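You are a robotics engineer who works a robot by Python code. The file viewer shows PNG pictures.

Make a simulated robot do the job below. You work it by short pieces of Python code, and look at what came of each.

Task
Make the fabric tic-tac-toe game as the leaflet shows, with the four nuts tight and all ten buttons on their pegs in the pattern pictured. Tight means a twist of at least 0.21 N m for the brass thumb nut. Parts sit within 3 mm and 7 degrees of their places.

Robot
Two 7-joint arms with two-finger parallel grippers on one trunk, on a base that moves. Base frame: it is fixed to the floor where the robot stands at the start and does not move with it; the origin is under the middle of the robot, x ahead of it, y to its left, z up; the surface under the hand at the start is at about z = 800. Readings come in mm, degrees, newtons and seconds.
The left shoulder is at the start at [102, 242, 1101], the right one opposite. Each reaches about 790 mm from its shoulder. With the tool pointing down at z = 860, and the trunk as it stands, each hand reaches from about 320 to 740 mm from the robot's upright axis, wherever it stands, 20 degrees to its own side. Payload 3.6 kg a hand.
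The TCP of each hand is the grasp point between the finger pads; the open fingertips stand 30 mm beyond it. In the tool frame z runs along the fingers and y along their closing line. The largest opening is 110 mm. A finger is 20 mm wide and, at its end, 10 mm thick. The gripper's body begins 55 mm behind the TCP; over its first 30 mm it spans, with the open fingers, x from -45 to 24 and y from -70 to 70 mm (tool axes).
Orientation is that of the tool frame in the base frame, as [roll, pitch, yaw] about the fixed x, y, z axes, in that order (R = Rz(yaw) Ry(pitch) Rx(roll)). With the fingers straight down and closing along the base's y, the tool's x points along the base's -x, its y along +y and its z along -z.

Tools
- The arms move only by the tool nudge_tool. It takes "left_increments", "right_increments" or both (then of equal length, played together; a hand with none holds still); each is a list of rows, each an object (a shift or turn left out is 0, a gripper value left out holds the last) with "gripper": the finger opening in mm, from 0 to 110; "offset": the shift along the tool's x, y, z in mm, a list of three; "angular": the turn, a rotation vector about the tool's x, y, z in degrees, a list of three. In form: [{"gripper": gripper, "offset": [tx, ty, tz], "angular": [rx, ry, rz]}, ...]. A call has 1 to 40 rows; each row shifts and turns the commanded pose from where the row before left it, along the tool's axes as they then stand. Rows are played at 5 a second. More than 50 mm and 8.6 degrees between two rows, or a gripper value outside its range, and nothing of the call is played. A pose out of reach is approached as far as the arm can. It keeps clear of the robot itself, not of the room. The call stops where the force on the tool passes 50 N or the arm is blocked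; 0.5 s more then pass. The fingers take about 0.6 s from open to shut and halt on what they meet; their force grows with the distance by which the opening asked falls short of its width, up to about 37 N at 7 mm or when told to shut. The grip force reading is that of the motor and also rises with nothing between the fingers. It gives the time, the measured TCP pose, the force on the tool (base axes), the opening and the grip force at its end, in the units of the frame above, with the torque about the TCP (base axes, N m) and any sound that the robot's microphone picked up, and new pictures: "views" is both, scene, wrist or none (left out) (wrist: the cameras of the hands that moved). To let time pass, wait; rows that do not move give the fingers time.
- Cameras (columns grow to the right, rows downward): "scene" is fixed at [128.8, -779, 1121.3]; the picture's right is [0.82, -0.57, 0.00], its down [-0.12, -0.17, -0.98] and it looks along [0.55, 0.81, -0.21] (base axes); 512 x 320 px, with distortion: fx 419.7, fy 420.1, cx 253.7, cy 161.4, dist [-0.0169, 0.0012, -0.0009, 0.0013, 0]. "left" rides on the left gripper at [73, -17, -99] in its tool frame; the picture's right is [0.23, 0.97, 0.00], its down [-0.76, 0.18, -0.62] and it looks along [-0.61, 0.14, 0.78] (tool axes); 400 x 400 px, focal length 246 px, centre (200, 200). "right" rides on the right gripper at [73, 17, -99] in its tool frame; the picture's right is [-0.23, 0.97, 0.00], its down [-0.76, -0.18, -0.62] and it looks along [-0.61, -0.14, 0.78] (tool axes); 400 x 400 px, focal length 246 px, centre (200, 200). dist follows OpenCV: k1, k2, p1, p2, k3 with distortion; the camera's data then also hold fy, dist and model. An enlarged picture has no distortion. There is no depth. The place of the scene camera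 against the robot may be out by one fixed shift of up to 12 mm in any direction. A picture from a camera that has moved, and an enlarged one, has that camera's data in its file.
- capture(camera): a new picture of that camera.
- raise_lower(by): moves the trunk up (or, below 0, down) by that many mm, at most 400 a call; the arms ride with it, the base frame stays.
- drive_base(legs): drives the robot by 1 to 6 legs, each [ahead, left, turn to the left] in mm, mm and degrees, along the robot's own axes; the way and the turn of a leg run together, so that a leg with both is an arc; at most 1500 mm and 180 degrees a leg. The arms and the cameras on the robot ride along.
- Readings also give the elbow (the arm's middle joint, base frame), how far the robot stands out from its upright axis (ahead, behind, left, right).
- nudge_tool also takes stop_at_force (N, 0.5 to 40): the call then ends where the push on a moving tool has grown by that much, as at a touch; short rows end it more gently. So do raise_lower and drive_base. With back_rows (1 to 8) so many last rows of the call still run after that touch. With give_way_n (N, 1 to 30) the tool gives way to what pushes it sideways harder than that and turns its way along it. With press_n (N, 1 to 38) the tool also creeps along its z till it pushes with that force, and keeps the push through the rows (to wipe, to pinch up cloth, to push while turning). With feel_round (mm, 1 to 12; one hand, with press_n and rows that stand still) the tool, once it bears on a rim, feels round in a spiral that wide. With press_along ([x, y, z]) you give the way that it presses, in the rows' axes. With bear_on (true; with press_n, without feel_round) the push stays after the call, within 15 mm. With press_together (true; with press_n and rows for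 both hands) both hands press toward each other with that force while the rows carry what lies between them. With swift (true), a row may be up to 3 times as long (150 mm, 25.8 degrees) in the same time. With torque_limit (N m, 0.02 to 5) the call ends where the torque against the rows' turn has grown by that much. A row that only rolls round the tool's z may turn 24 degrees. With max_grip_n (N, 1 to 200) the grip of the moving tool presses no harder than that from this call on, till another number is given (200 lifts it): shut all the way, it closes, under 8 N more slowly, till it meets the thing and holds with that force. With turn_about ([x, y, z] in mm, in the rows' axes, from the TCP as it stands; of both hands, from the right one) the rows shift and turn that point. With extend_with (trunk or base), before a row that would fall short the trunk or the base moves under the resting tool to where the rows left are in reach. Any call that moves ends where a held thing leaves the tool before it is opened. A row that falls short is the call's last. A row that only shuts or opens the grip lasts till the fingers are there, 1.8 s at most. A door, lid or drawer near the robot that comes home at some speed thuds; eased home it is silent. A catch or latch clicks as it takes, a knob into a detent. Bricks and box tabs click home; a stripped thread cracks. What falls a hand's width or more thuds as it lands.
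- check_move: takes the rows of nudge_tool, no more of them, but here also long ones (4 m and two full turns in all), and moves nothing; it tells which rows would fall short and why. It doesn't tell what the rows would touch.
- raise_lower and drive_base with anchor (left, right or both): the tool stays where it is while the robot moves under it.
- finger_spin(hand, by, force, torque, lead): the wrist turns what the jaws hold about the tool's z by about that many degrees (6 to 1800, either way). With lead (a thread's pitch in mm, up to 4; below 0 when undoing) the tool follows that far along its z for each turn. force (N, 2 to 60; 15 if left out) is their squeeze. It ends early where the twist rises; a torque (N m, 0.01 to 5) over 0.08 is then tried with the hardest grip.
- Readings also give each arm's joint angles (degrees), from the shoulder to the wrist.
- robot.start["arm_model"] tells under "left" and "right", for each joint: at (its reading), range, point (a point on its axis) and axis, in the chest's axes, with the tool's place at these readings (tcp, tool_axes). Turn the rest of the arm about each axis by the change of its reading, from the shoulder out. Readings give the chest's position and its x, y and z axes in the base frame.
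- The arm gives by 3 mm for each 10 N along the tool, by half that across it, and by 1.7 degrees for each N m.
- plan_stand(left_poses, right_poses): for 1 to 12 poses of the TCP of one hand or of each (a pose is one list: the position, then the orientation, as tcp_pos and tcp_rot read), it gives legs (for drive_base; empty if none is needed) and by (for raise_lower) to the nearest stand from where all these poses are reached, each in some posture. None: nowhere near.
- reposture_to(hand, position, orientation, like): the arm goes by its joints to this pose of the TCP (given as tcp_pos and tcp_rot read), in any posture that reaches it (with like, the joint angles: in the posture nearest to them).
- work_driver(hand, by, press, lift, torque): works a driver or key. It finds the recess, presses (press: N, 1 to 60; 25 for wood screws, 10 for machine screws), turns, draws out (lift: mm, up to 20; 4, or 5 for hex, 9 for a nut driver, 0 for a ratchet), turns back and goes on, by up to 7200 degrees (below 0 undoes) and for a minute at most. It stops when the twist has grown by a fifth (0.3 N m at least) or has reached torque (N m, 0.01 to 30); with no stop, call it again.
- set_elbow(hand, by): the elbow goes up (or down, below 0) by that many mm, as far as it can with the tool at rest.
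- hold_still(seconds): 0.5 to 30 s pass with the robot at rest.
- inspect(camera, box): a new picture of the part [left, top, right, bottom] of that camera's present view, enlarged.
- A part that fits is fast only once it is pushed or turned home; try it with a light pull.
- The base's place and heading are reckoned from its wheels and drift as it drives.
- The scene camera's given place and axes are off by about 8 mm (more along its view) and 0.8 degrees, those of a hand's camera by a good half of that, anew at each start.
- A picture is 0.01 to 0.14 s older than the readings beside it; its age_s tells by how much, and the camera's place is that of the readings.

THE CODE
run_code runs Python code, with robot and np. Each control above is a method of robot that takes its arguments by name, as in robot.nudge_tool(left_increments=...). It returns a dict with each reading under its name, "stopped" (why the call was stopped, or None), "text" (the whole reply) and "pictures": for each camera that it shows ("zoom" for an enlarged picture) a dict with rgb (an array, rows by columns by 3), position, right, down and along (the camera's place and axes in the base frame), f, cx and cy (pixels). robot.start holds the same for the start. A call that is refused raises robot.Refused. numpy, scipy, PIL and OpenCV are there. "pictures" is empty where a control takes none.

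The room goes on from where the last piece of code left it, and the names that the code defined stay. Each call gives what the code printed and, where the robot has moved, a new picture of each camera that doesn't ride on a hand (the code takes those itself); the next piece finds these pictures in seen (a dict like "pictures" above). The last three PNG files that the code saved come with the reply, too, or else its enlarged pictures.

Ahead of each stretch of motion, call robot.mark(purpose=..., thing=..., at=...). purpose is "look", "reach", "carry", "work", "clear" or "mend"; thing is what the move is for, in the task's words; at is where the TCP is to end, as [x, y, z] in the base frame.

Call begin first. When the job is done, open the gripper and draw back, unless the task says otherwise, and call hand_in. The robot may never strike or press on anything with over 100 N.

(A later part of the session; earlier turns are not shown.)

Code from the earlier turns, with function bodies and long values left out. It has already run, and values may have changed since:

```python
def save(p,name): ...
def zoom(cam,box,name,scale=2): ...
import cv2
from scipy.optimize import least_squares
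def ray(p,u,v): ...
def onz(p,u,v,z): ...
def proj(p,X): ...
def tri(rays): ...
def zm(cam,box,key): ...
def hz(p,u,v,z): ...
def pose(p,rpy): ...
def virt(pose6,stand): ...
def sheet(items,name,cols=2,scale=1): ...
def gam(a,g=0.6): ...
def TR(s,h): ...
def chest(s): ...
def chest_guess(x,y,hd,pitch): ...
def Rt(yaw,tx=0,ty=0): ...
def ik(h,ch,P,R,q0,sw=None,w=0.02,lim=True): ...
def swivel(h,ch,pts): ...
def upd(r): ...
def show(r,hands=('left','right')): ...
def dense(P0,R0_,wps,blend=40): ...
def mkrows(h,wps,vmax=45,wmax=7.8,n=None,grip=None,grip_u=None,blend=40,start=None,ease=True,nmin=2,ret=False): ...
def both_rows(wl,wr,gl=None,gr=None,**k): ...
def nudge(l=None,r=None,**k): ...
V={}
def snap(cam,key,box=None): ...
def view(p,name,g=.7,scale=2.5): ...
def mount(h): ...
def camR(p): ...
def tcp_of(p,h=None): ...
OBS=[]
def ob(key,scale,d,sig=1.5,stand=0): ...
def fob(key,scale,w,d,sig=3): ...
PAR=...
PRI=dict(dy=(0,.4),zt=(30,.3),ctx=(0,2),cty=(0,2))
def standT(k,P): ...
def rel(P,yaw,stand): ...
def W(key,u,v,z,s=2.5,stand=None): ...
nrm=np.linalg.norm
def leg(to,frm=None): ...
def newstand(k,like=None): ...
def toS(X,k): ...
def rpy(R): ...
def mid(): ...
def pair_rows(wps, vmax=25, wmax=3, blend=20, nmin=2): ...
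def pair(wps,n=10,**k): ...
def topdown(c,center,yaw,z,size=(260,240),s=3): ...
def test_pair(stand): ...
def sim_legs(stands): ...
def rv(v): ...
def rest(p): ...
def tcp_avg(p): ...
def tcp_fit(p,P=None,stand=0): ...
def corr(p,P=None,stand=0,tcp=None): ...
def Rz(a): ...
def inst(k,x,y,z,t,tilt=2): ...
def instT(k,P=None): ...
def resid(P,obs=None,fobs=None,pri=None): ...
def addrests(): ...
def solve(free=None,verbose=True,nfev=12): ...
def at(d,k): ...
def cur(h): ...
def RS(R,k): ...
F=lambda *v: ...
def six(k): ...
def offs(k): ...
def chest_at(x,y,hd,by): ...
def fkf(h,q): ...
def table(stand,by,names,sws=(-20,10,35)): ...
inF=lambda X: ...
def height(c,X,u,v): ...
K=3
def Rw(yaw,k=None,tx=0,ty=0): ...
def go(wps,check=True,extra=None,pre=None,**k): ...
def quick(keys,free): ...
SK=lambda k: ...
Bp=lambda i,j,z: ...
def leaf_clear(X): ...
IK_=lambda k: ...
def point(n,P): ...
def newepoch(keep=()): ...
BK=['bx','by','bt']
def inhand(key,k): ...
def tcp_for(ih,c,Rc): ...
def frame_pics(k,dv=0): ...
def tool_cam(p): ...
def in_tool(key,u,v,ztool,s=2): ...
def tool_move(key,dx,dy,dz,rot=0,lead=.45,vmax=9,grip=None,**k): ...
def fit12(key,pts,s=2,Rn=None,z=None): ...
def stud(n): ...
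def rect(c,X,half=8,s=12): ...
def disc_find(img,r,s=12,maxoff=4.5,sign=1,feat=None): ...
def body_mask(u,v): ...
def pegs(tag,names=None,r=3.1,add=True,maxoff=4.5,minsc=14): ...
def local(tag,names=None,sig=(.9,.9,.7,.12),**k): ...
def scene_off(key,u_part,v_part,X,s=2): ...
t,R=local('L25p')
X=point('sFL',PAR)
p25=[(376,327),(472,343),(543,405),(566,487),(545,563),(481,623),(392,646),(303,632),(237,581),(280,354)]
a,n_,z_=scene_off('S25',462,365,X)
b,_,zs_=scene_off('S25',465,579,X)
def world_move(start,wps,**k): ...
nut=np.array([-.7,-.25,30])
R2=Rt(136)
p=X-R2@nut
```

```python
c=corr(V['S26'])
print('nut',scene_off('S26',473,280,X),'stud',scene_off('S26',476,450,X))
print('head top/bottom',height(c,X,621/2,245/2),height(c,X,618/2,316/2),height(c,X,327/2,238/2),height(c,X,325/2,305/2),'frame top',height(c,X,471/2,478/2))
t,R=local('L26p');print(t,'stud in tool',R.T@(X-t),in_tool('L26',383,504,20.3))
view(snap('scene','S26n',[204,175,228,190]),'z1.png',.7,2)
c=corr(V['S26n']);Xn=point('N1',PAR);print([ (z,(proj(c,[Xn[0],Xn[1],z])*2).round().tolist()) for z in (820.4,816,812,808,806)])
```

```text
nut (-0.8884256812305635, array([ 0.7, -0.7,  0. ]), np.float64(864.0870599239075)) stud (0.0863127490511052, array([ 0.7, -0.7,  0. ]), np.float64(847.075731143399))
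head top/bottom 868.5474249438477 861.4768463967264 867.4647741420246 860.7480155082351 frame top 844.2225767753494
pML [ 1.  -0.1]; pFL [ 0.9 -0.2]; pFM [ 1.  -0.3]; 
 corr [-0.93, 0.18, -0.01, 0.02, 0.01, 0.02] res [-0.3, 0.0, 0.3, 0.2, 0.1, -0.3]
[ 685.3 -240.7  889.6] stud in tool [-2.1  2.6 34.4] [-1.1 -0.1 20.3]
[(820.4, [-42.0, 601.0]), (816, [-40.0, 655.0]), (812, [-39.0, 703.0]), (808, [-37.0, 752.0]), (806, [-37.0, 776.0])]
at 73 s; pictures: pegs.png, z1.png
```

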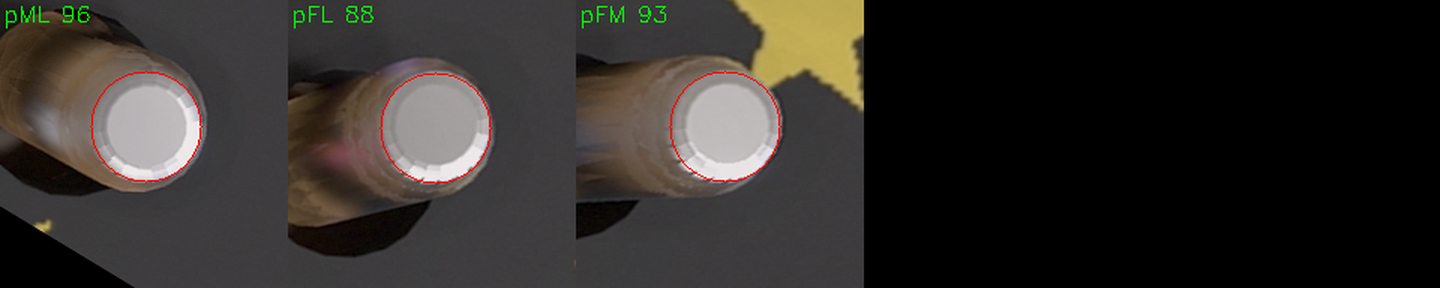

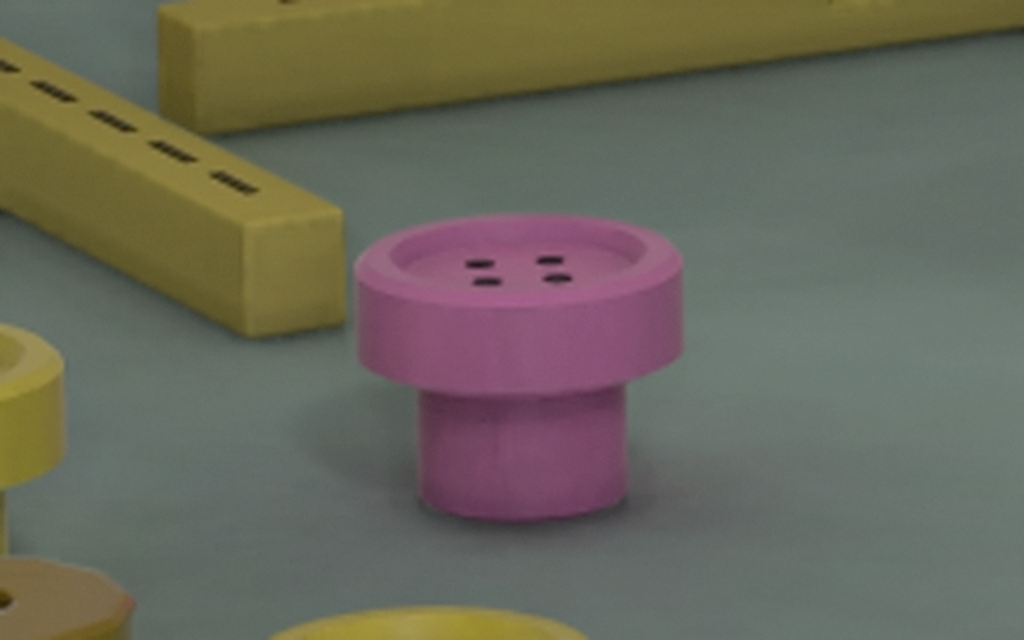

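```python
robot.mark(purpose='carry',thing='brass thumb nut',at=(stud('FL')+[0,0,31]).tolist())
r=nudge([{'offset':[-.5,1.3,-.4]},{'offset':[-.5,1.3,0]}]);show(r,('left',))
t,R=local('L27p');print(t,'stud in tool',R.T@(X-t),rpy(R))
view(snap('left','L27',[150,105,250,205]),'z1.png',.6,2)
view(snap('scene','S27',[312,192,364,224]),'z2.png',.7,2)
```

```text
t 73.8 stopped None base [150.4, -16.2, -18.1] out [636.0, 296.0, 297.0, 615.0] chest [258.2, -49.3, 1035.4]
  left [690.2, -234.1, 890.1] [-179.9, 0.0, 136.2] F [-0.7, -0.7, -0.1] T [0.0, -0.01, 0.0] w 25.2 37.2 
     q [108.2, -0.4, -79.5, 67.4, 128.9, -123.7, 84.9] elb [640.4, 49.6, 1034.3]
  ["left joints allow a turn about the tool's z of: [280.0, -120.0]"]
pML [ 0.6 -0.8]; pFL [ 0.7 -0.9]; pFM [ 0.7 -1. ]; 
 corr [-0.68, 0.71, -0.27, 0.02, 0.0, 0.01] res [-0.2, 0.1, 0.1, -0.0, 0.1, -0.2]
[ 688.4 -239.8  890.1] stud in tool [-0.5 -0.3 34.9] [-179.93, 0.05, 135.78]
at 74 s; pictures: scene, pegs.png, z1.png, z2.png
```

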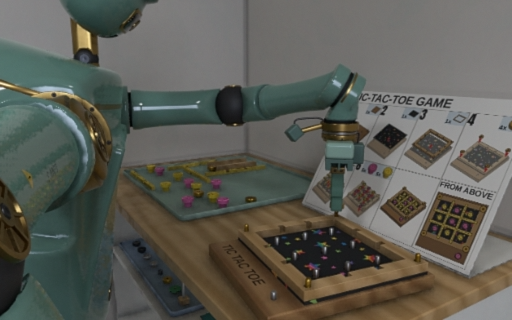

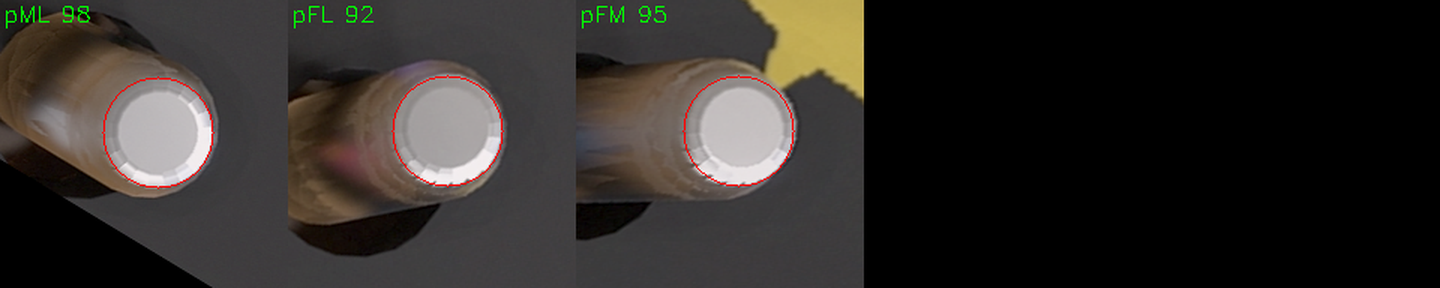

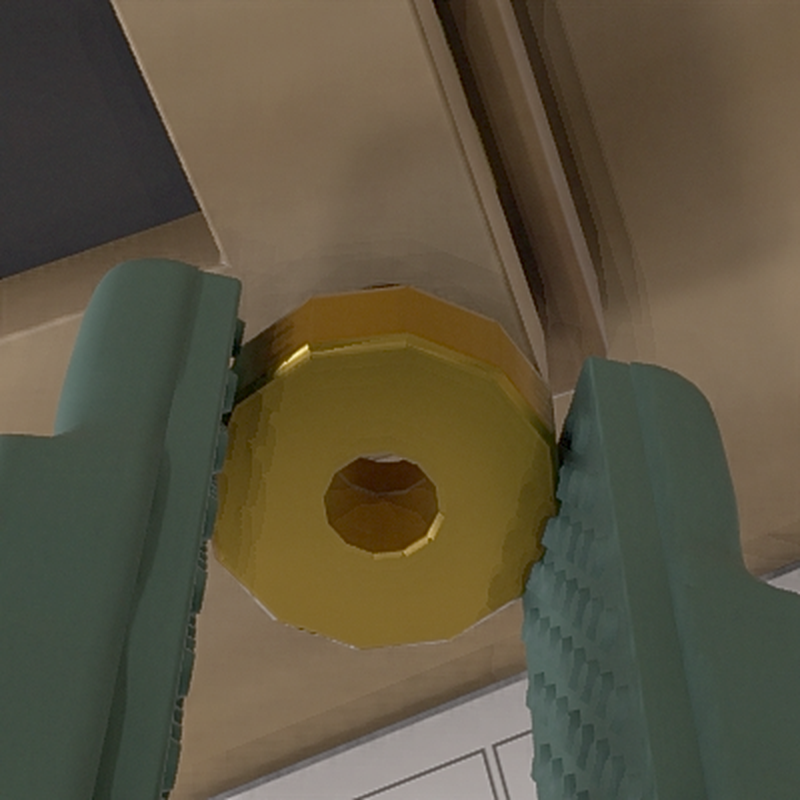

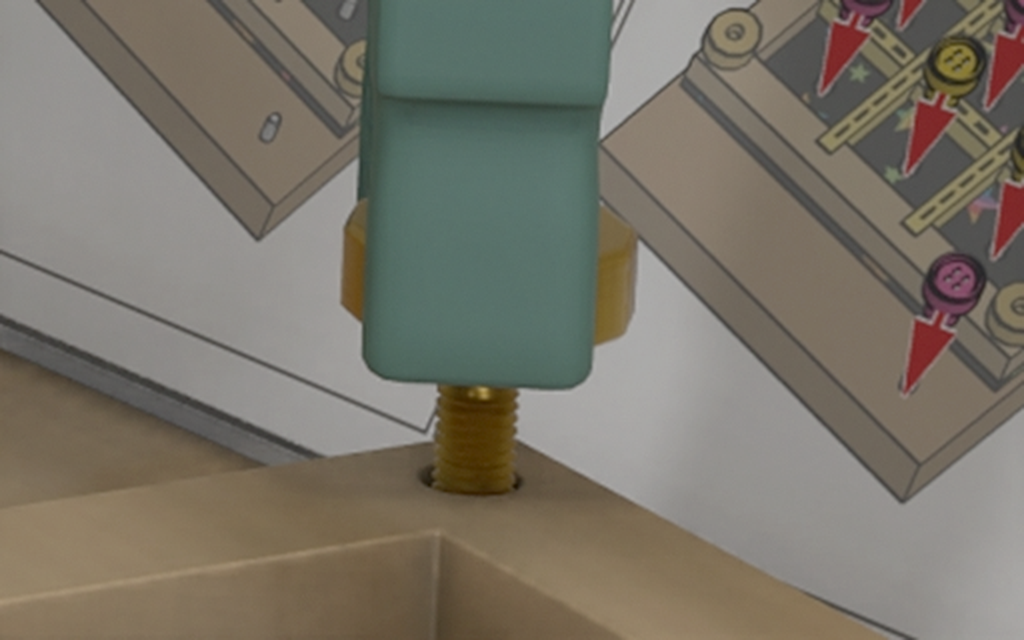

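```python
robot.mark(purpose='work',thing='brass thumb nut',at=(stud('FL')+[0,0,21]).tolist())
r=nudge([{'offset':[.4,-.1,0]}]+[{'offset':[0,0,0]}]*4,press_n=5);show(r,('left',))
t,R=local('L28p');print(t,'stud in tool',R.T@(X-t),rpy(R))
view(snap('left','L28',[150,105,250,205]),'z1.png',.6,2)
view(snap('scene','S28',[312,192,364,224]),'z2.png',.7,2)
```

```text
t 75.1 stopped None base [150.4, -16.3, -18.1] out [635.0, 296.0, 298.0, 615.0] chest [257.7, -49.0, 1035.6]
  left [690.5, -232.5, 882.9] [-179.9, 0.1, 136.1] F [-1.1, 0.0, 5.8] T [0.02, 0.06, -0.02] w 25.2 36.9 
     q [107.3, -0.3, -79.6, 67.7, 127.7, -122.9, 84.4] elb [637.2, 47.8, 1028.7]
  ["left joints allow a turn about the tool's z of: [280.0, -120.0]"]
pML [0.7 0. ]; pFL [ 0.6 -0.1]; pFM [ 0.6 -0.1]; 
 corr [-0.7, 0.12, 0.01, 0.01, 0.01, 0.07] res [-0.4, 0.1, 0.4, 0.1, 0.1, -0.2]
[ 688.1 -239.5  883.2] stud in tool [-1.  -0.3 27.9] [-179.88, 0.08, 135.73]
at 75 s; pictures: scene, pegs.png, z1.png, z2.png
```

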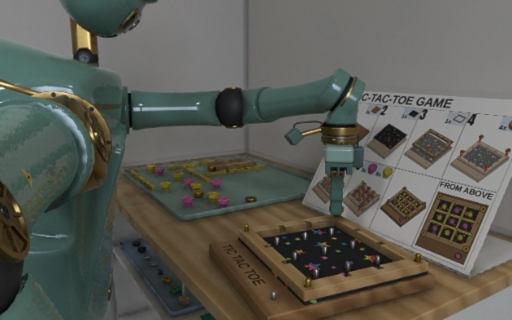

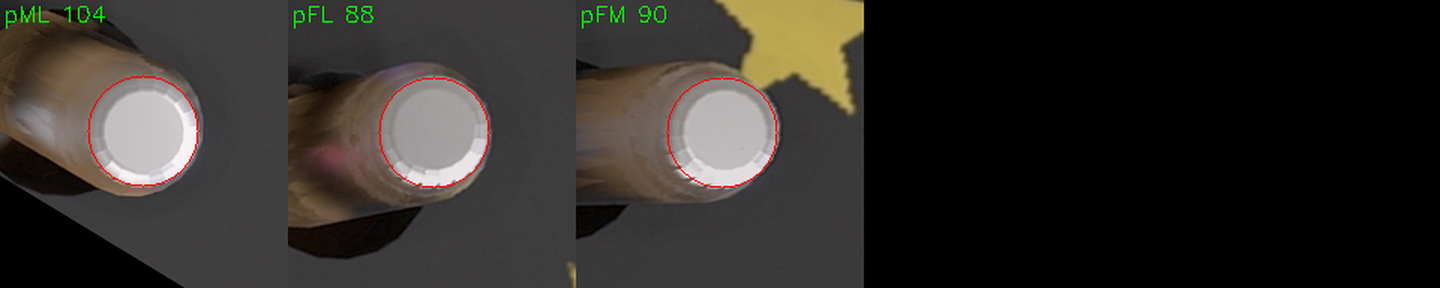

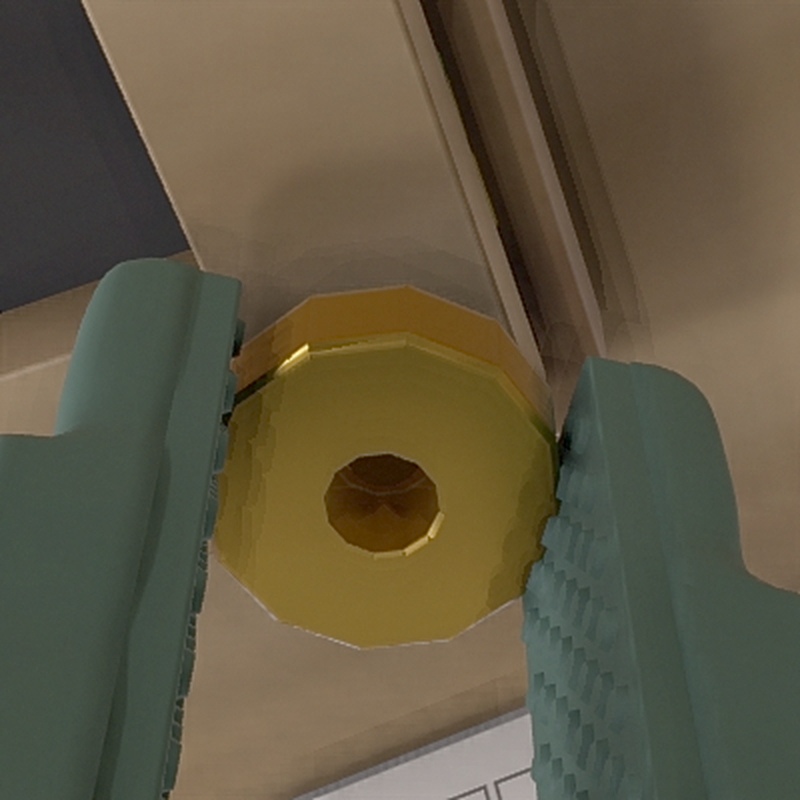

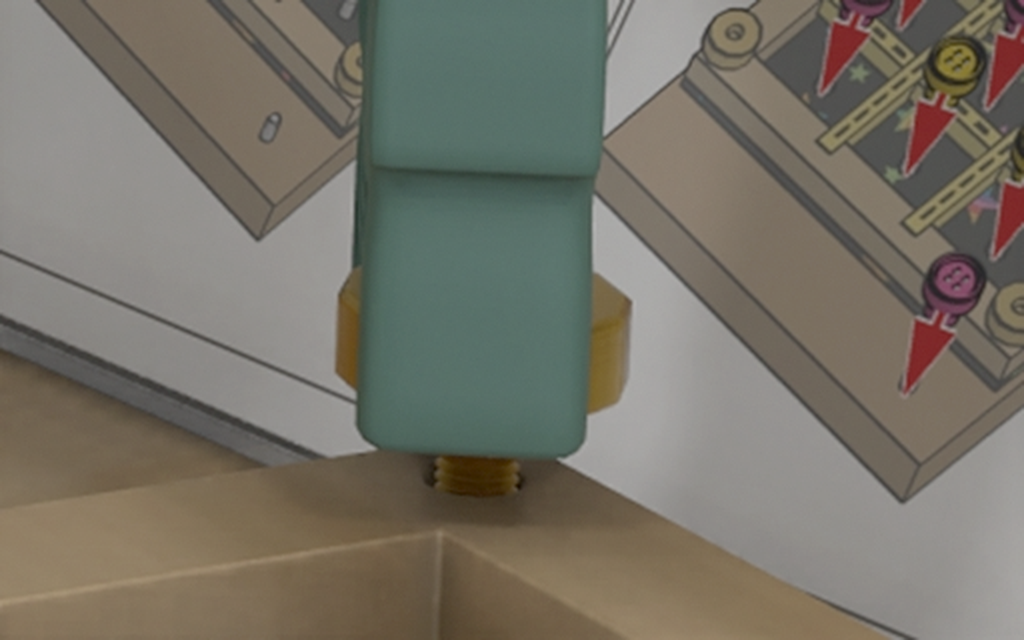

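```python
z0=t[2]
try:
    r=nudge([{'angular':[0,0,a]} for a in (12,22,22,22,22,22,18,10)],press_n=4,turn_about=[-1.0,-.3,0],torque_limit=.15)
except robot.Refused as e:
    print('refused',e);r=None
if r:
    show(r,('left',));print(cur('left')[0])
    view(snap('left','L29'),'z1.png',.6,2)
    view(snap('scene','S29',[312,192,364,224]),'z2.png',.7,2)
```

```text
t 77.2 stopped None base [150.4, -16.2, -18.1] out [682.0, 296.0, 301.0, 615.0] chest [258.2, -49.2, 1035.5]
  left [692.0, -234.5, 882.8] [180.0, -0.2, -13.6] F [1.6, 0.8, 2.3] T [0.03, -0.07, 0.03] w 24.9 37.0 
     q [92.9, -6.6, -55.2, 67.0, 123.7, -153.8, -48.9] elb [617.6, 28.5, 962.8]
  ["left joints allow a turn about the tool's z of: [130.0, -270.0]"]
[ 692.6 -234.8  882.7]
at 77 s; pictures: scene, z1.png, z2.png
```

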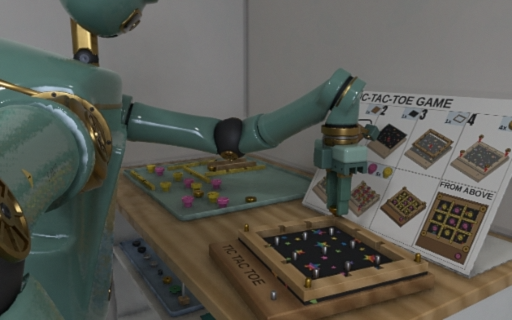

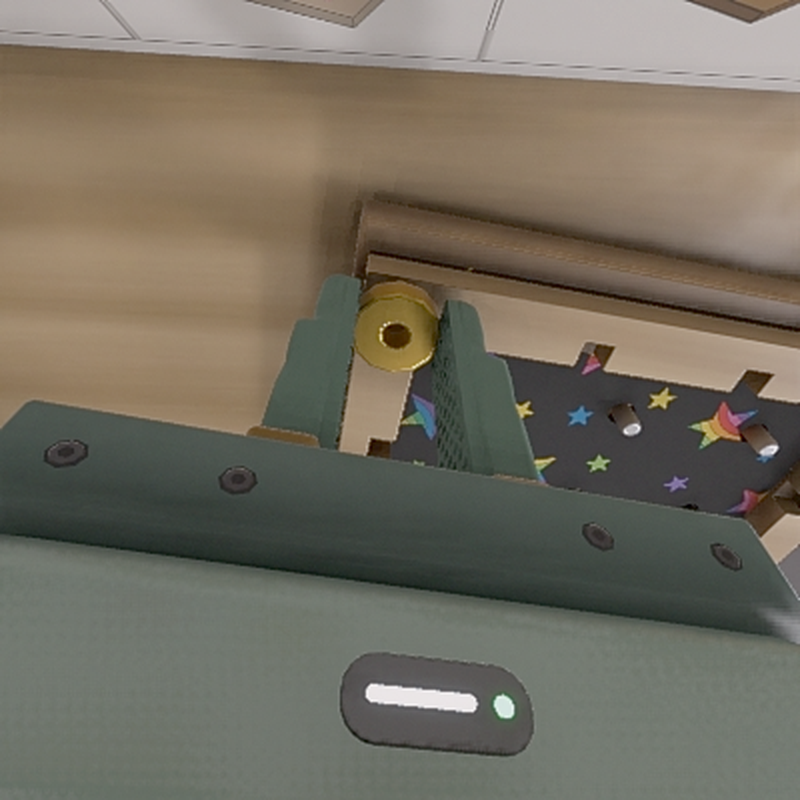

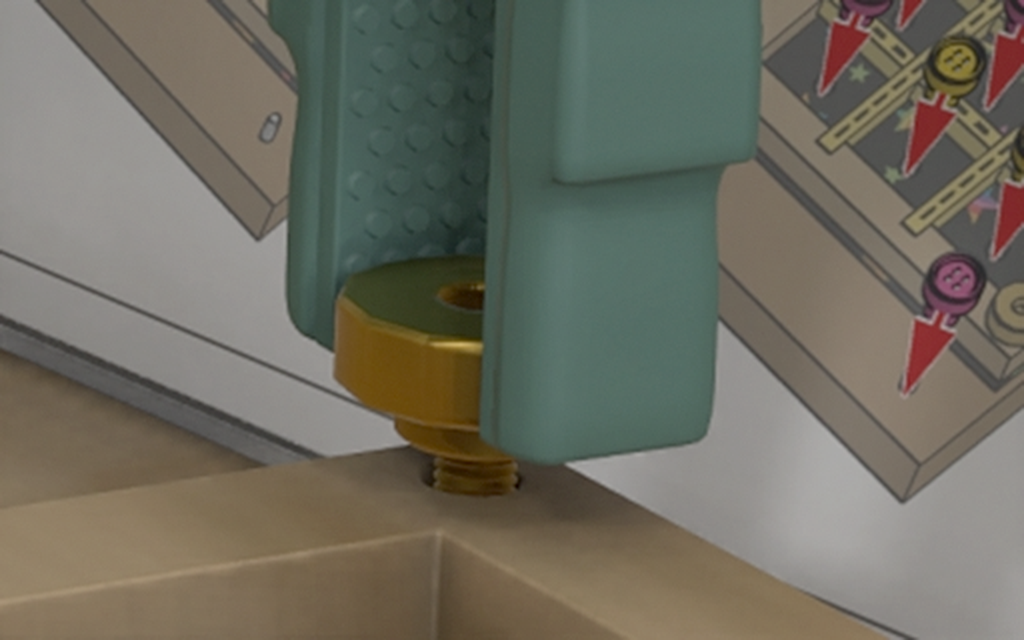

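```python
t,R=cur('left')
r=nudge([{'gripper':34},{'offset':[-1.0,-.3,-.6],'angular':[0,0,-8]}]+[{'angular':[0,0,-a]} for a in (22,23,23,23,22,12)]);show(r,('left',))
t,R=local('L30p');print(t,'stud in tool',R.T@(X-t),rpy(R))
view(snap('left','L30',[150,105,250,205]),'z1.png',.6,2)
view(snap('scene','S30',[312,192,364,224]),'z2.png',.7,2)
```

```text
t 79.5 stopped None base [150.4, -16.2, -18.1] out [637.0, 296.0, 295.0, 615.0] chest [258.1, -49.2, 1035.7]
  left [691.0, -233.9, 882.0] [-180.0, -0.1, 119.9] F [0.2, 0.0, 0.9] T [0.01, 0.01, -0.02] w 33.9 0.0 
     q [110.2, 0.0, -84.2, 67.3, 129.4, -118.1, 65.3] elb [634.9, 51.6, 1044.3]
  ["left joints allow a turn about the tool's z of: [260.0, -140.0]"]
pML [ 0.3 -0.2]; pFL [ 0.1 -0.2]; pFM [ 0.2 -0.1]; 
 corr [-0.18, 0.35, 0.22, 0.0, 0.01, -0.0] res [-0.2, -0.1, 0.3, 0.2, -0.0, -0.1]
[ 689.  -240.2  882.8] stud in tool [ 0.  -0.5 27.6] [-179.91, -0.03, 119.43]
at 79 s; pictures: scene, pegs.png, z1.png, z2.png
```

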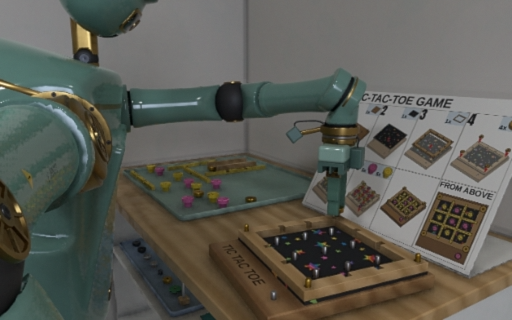

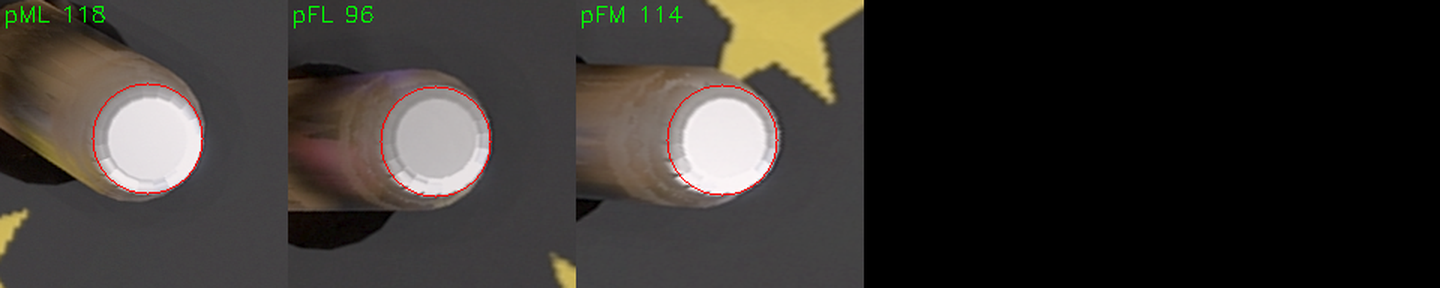

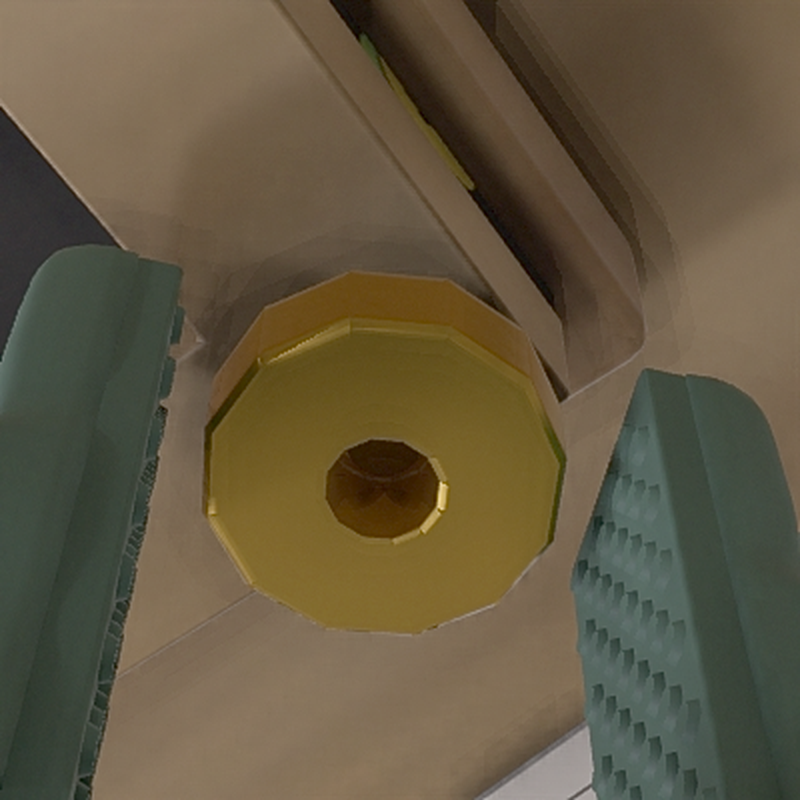

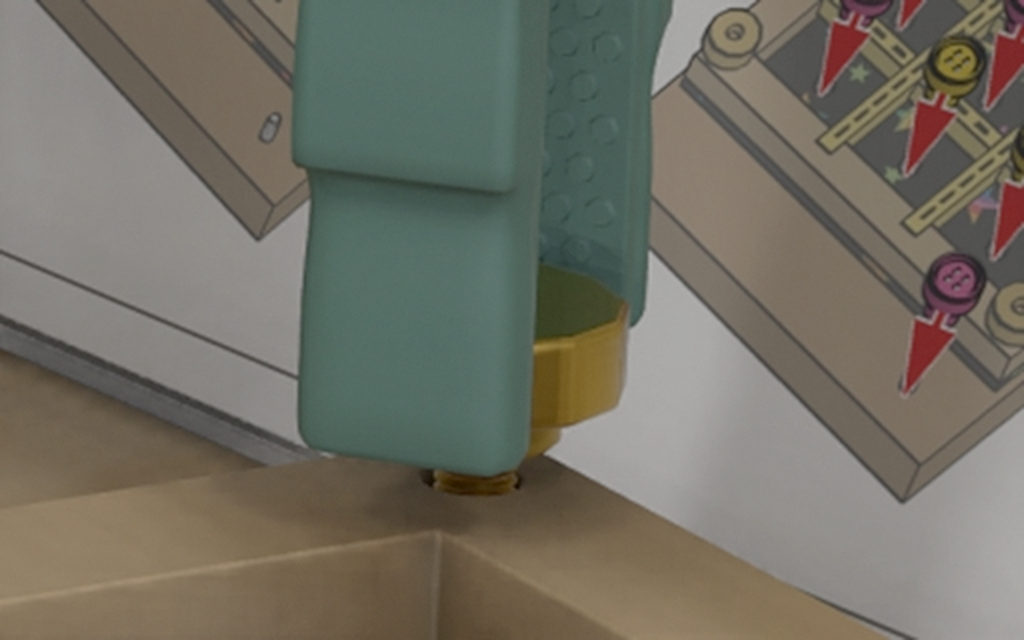

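```python
r=upd(robot.finger_spin(hand='left',by=1800,force=15,torque=.3,lead=1.25));show(r,('left',))
view(snap('left','L31',[100,60,300,220]),'z1.png',.6,2)
view(snap('scene','S31',[312,192,364,224]),'z2.png',.7,2)
```

```text
t 137.7 stopped None base [150.4, -16.2, -18.1] out [640.0, 296.0, 301.0, 615.0] chest [258.0, -49.3, 1035.7]
  left [690.4, -230.9, 878.9] [179.7, -0.2, -120.9] F [0.1, -0.2, 0.4] T [0.02, 0.05, 0.01] w 40.6 0.2 
     q [94.9, -4.4, -59.8, 68.1, 124.1, -147.3, -159.3] elb [629.7, 33.1, 970.1]
  ['fingers rolled: 1140.0', 'strokes: 7']
at 138 s; pictures: scene, z1.png, z2.png
```

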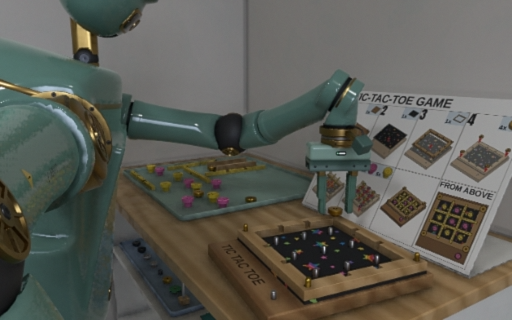

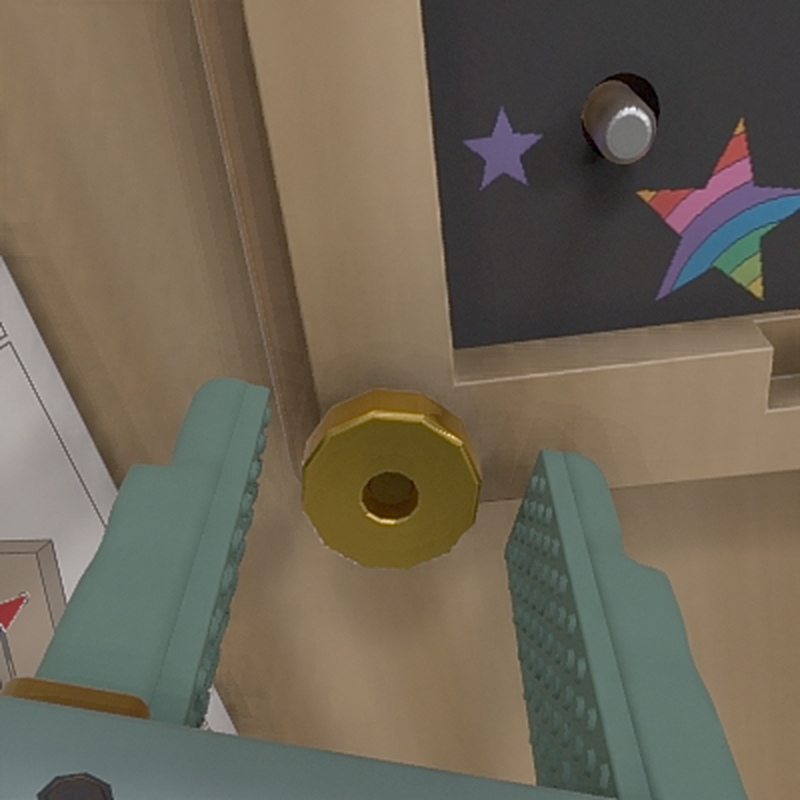

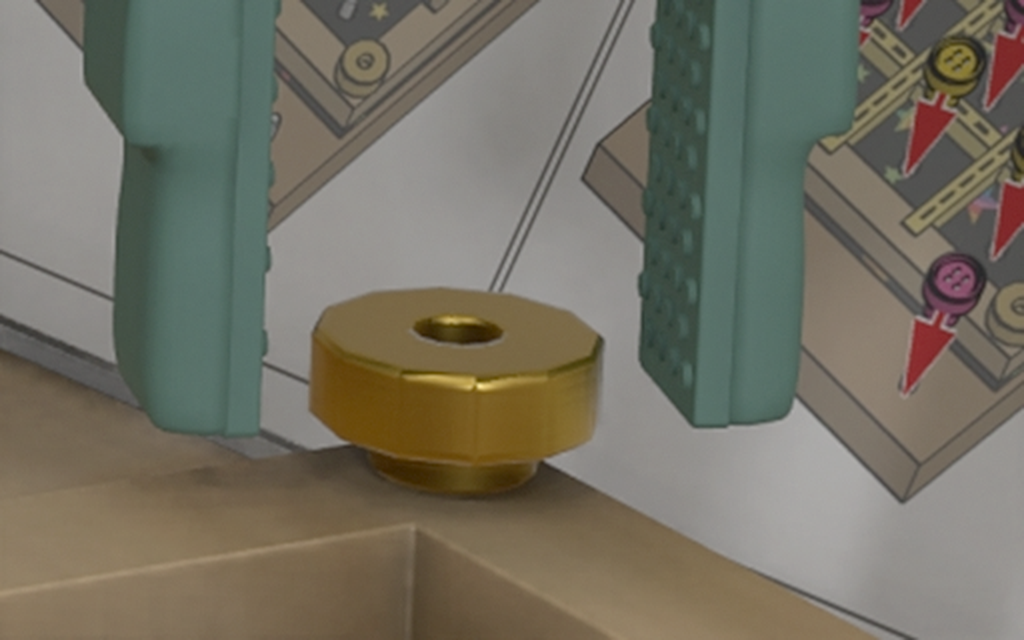

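```python
print({k:v for k,v in r.items() if not k.startswith(('left_','right_','text','pictures'))})
def board_fit(tag,scene_obs=None,**k):
    newepoch();pegs(tag,**k);print()
    keys=[]
    for key,s_,d in scene_obs or []: ob(key,s_,d,1.5);keys.append(key)
    quick2(keys+[o[0] for o in OBS if o[0].startswith(tag)],BK)
def quick2(keys,free):
    addrests();obs=[o for o in OBS if o[0] in keys];ks=list(free)
    for o in obs:
        p=V[o[0]]
        if p['cam']!='scene': ks+=[rest(p)+'_%d'%i for i in range(6)]
    ks=list(dict.fromkeys(ks));pri=[k for k in ks if k in PRI]
    s=least_squares(lambda x:resid({**PAR,**dict(zip(ks,x))},obs,[],pri),[PAR[k] for k in ks],loss='soft_l1',f_scale=2,x_scale='jac',max_nfev=15)
    PAR.update(zip(ks,s.x));sd=np.sqrt(np.diag(np.linalg.pinv(s.jac.T@s.jac)))
    print(' '.join('%s=%.2f(%.2f)'%(k,PAR[k],e) for k,e in zip(ks,sd) if '_' not in k),'rms',round(s.fun.std(),2),[(o[1],np.round(s.fun[2*i:2*i+2],1).tolist()) for i,o in enumerate(obs) if np.abs(s.fun[2*i:2*i+2]).max()>2.2])
sheet([gam(snap('scene','S31a',[215,200,343,280]),.6),gam(snap('scene','S31b',[292,225,432,312]),.6)],'z2.png',cols=1,scale=2)
```

```text
{'stopped': None, 't': 137.7, 'trunk travel left (down, up)': [-149.0, 614.0], 'robot x, y, heading': [150.4, -16.2, -18.1], 'stands out': [640.0, 296.0, 301.0, 615.0], 'chest position': [258.0, -49.3, 1035.7], 'chest axes': [[0.902, -0.2956, -0.3146], [0.3115, 0.9503, 0.0003], [0.2988, -0.0982, 0.9492]], 'fingers rolled': 1140.0, 'strokes': 7}
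at 138 s; pictures: z2.png
```

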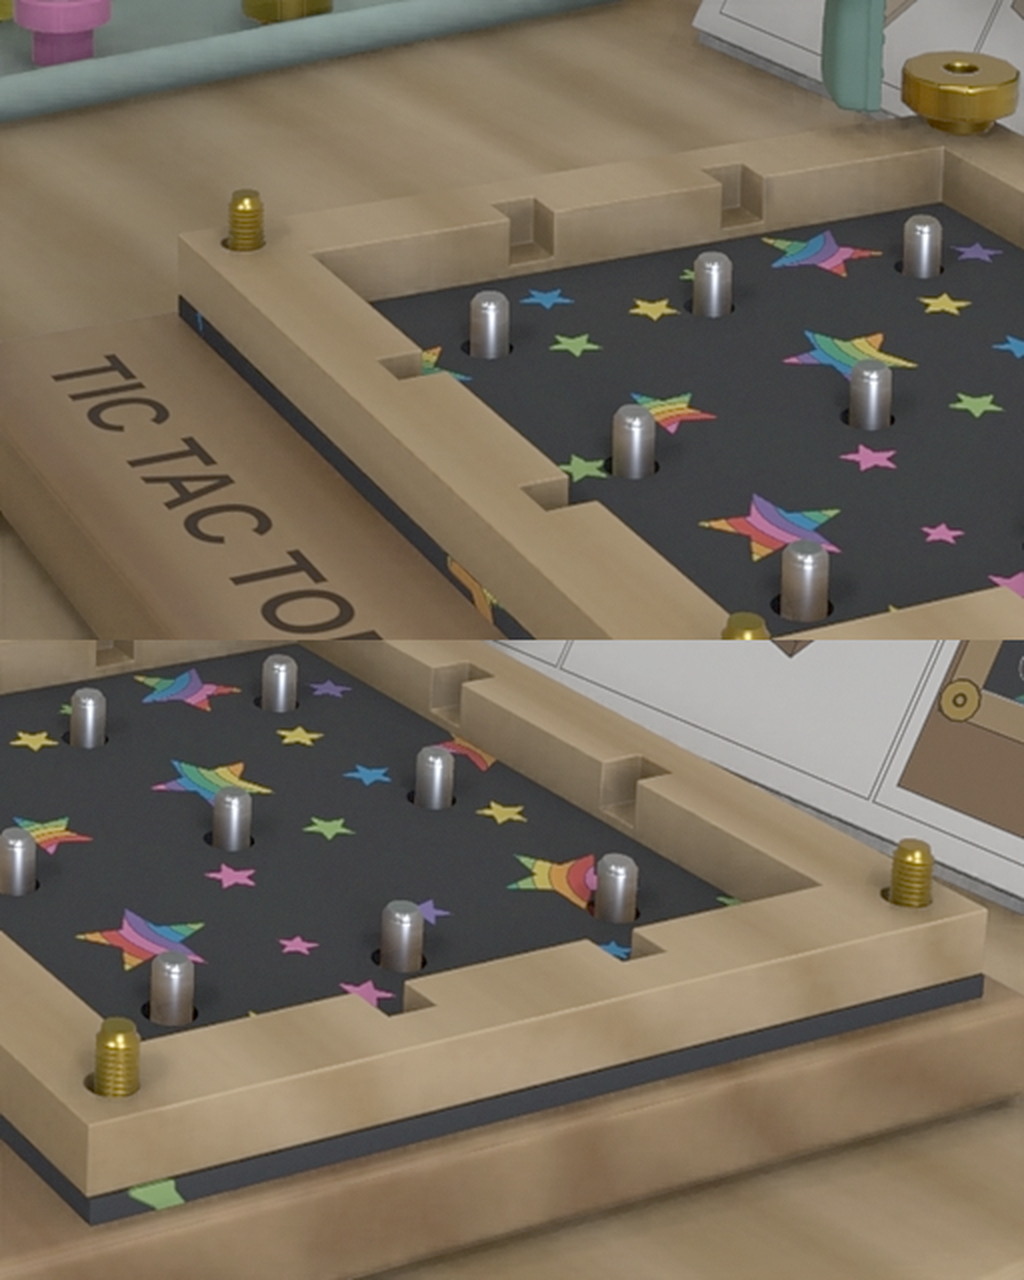

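```python
board_fit('L31p',[('S31a',2,dict(sNL=(245,193),pNL=(490,296),pML=(713,256),pFL=(923,219),pNM=(634,410),pMM=(871,364),pNR=(806,546))),('S31b',2,dict(sNR=(118,384),sFR=(914,204),pMR=(403,266),pFR=(619,219),pFM=(436,111)))])
X=point('sFL',PAR);c=corr(V['S31'])
print('nut top',scene_off('S31',458,330,X),'neck bottom at silhouette',height(c,X,372/2,470/2))
for n,k,q in (('sNL','S31a',(246,243)),('sNR','S31b',(114,442)),('sFR','S31b',(908,258))): print(n,'frame top',height(corr(V[k]),point(n,PAR),q[0]/2,q[1]/2))
t,R=tcp_fit(V['L31p'],stand=3);print(t,R.T@(X-t),in_tool('L31',390,497,t[2]-858.3))
```

```text
pML [ 1.8 -0.1]; pFL [1.5 0.4]; 
bx=578.24(0.16) by=-321.62(0.16) bt=-11.26(0.07) rms 0.71 []
nut top (-0.03528110980129047, array([ 0.7, -0.7,  0. ]), np.float64(858.5698748565571)) neck bottom at silhouette 843.9402896228985
sNL frame top 843.9457715285619
sNR frame top 843.9502309383436
sFR frame top 843.6724726391271
[ 687.9 -237.2  880.6] [ 0.6 -0.7 25.3] [ 0.3 -0.7 22.3]
at 138 s; pictures: pegs.png
```

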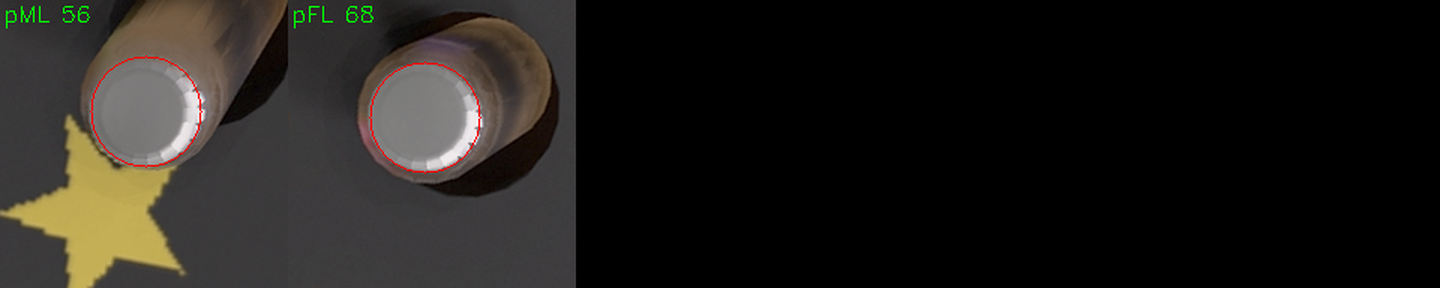

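```python
r=upd(robot.finger_spin(hand='left',by=900,force=15,torque=.3,lead=1.25));show(r,('left',))
view(snap('left','L32',[100,60,300,220]),'z1.png',.6,2)
view(snap('scene','S32',[312,192,364,224]),'z2.png',.7,2)
```

```text
t 194.1 stopped the twist at the wrist rose to the torque asked for base [150.4, -16.3, -18.1] out [648.0, 296.0, 296.0, 615.0] chest [258.1, -49.3, 1035.7]
  left [691.4, -231.2, 882.6] [180.0, 0.4, 22.3] F [0.6, 0.1, -0.6] T [0.01, -0.01, 0.02] w 39.8 0.1 
     q [111.6, 0.6, -86.4, 67.9, 130.6, -115.9, -33.4] elb [641.5, 54.0, 1052.3]
  ['fingers rolled: 575.0', 'strokes: 6', 'stopped: the twist at the wrist rose to the torque asked for']
at 194 s; pictures: scene, z1.png, z2.png
```

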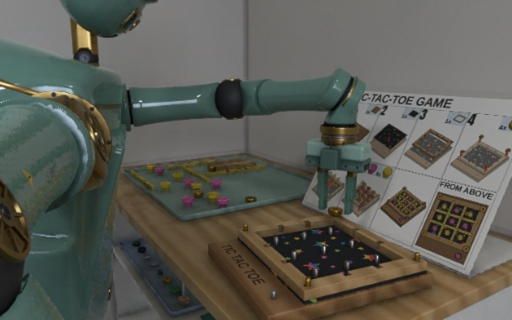

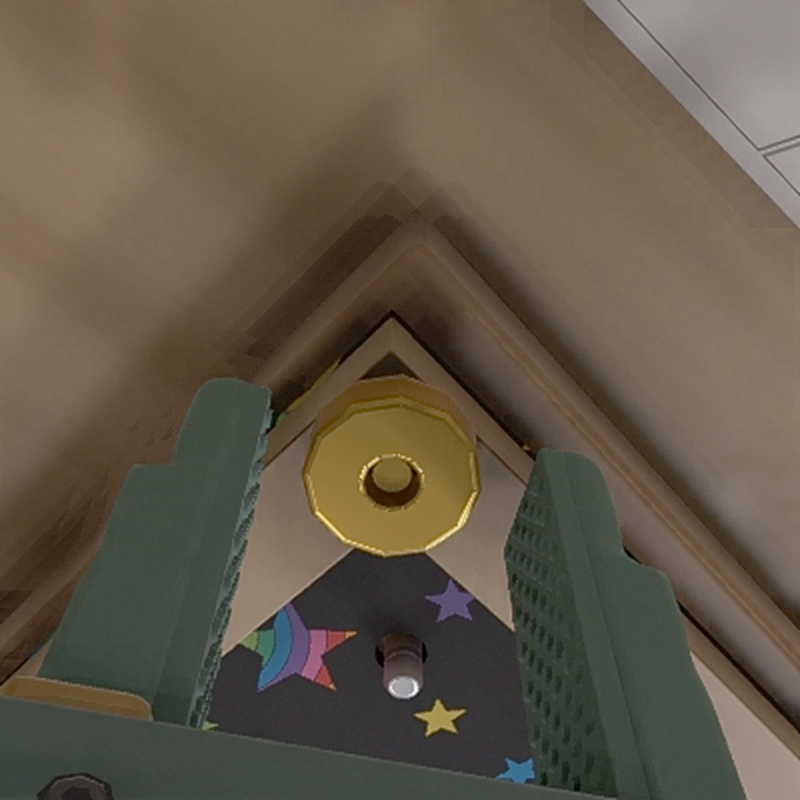

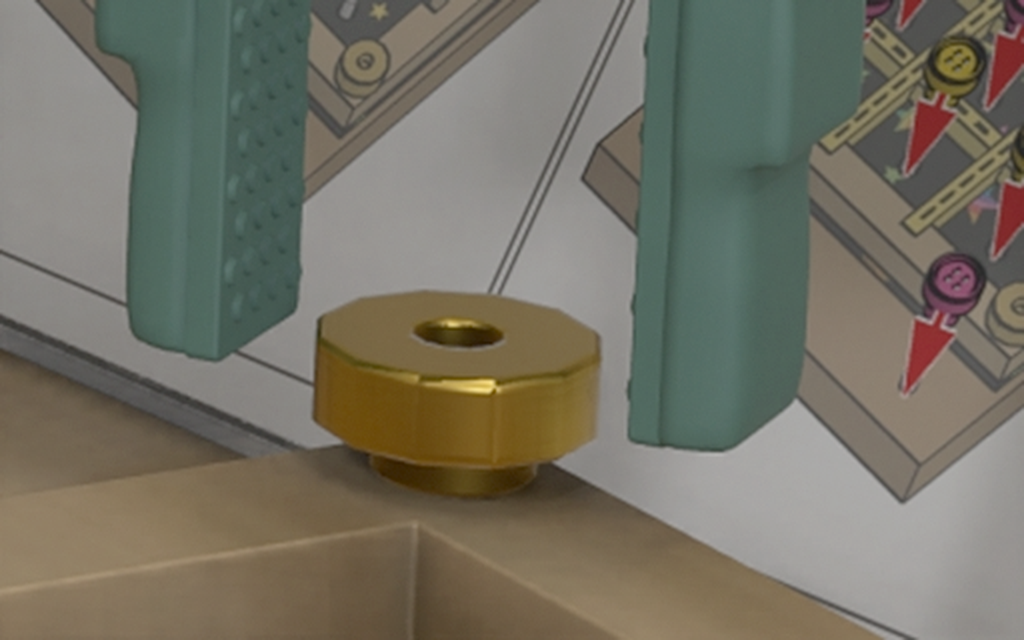

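```python
def nut_hover(n,yaw,via,grip=42,dz=26):
    N=toS(point(n,PAR),K);g=np.array([N[0],N[1],PAR['zN']-9.5+30-PAR['S%dz'%K]])
    t,R=cur('left');robot.mark(purpose='reach',thing='brass thumb nut',at=g.tolist())
    return go([(t+[0,0,32],R)]+via+[(g+[0,0,dz+28],Rw(yaw)),(g+[0,0,dz],)],blend=[16]+[110]*len(via)+[20],grip=grip,grip_u=1)
r=nut_hover('N3',86,[(np.array([675,60,912]),Rw(55))])
if r:
    view(snap('left','L33',[120,70,280,230]),'z1.png',.7,2);view(snap('left','L33z',[165,112,235,182]),'z2.png',.6,2)
```

```text
t 198.0 stopped None base [150.4, -16.2, -18.1] out [514.0, 296.0, 635.0, 615.0] chest [257.9, -49.0, 1035.7]
  left [750.7, 358.7, 865.0] [180.0, 0.1, 86.2] F [-0.2, 0.8, -0.1] T [0.01, 0.02, 0.01] w 42.1 0.0 
     q [114.8, 89.4, -92.0, 97.6, 129.2, -115.6, -28.9] elb [479.2, 461.2, 1032.9]
  ["left joints allow a turn about the tool's z of: [140.0, -200.0]"]
at 198 s; pictures: scene, z1.png, z2.png
```

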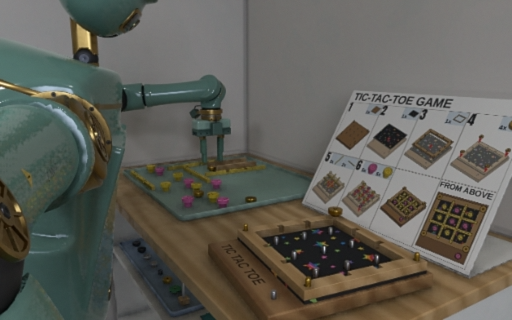

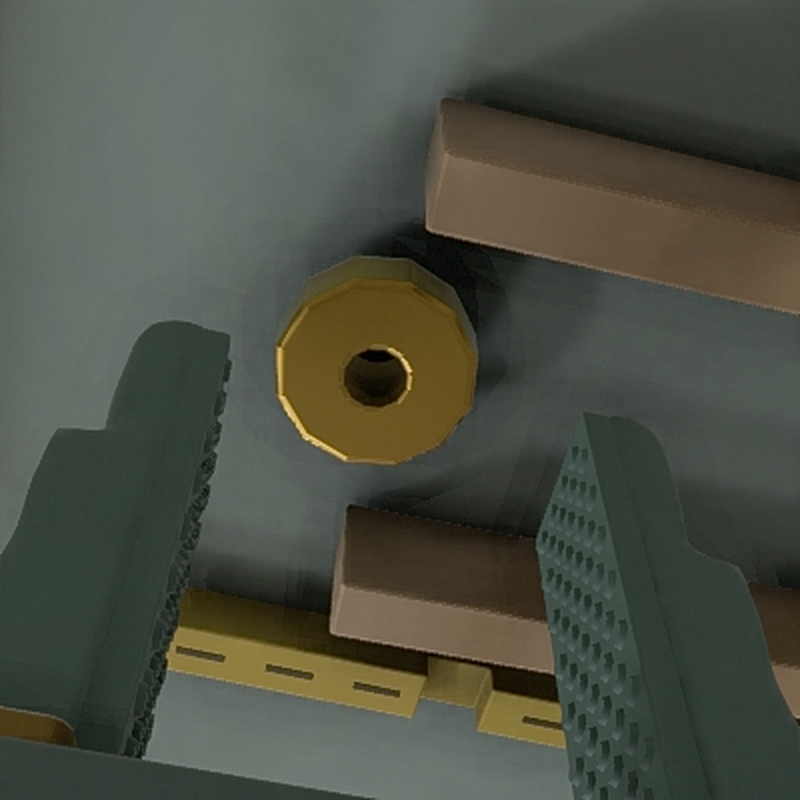

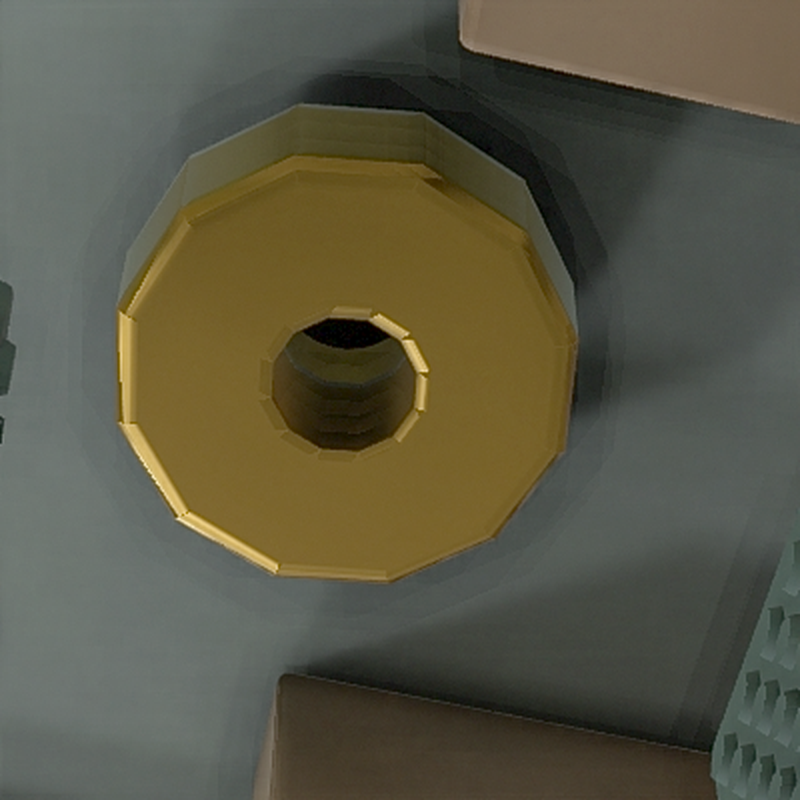

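```python
t,R=tcp_fit(V['L33z'],stand=3);zt_=t[2]-PAR['zN']
pts=[(294,155),(422,165),(527,235),(577,340),(566,451),(495,540),(389,583),(273,575),(174,518),(118,424),(118,313),(183,211)]
print(zt_,fit12('L33z',pts,Rn=13.8),fit12('L33z',pts,z=zt_+.7),in_tool('L33z',345,385,zt_))
print('rails',in_tool('L33',427,229,t[2]-827),in_tool('L33',800,311,t[2]-827),in_tool('L33',342,584,t[2]-827))
```

```text
44.45884931661635 ([61.34, -14.28, -107.37, 25.11], np.float64(0.0)) ([0.93, -2.79, 13.87, 5.85], np.float64(0.08)) [ 1.1 -2.8 44.5]
rails [24.5 -1.6 37.9] [25.1 45.7 37.9] [-28.6  -1.2  37.9]
at 198 s; pictures: none, as the robot has not moved
```

```python
r=tool_move('L33z',1.0,-2.8,23.8,rot=-9,grip=37,lead=.4,stop_at_force=6)
p=snap('left','L34',[150,105,250,205]);view(p,'z1.png',.6,2)
view(snap('scene','S34',[190,152,232,178]),'z2.png',.7,2)
```

```text
t 199.5 stopped None base [150.4, -16.2, -18.1] out [512.0, 296.0, 626.0, 615.0] chest [258.0, -49.0, 1035.7]
  left [748.0, 358.7, 841.6] [180.0, 0.0, 95.0] F [1.0, -0.4, -0.1] T [0.01, -0.03, -0.02] w 36.9 0.0 
     q [111.9, 90.0, -93.1, 98.7, 125.6, -110.0, -22.7] elb [478.3, 458.7, 1030.6]
  ["left joints allow a turn about the tool's z of: [150.0, -190.0]"]
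at 200 s; pictures: scene, z1.png, z2.png
```

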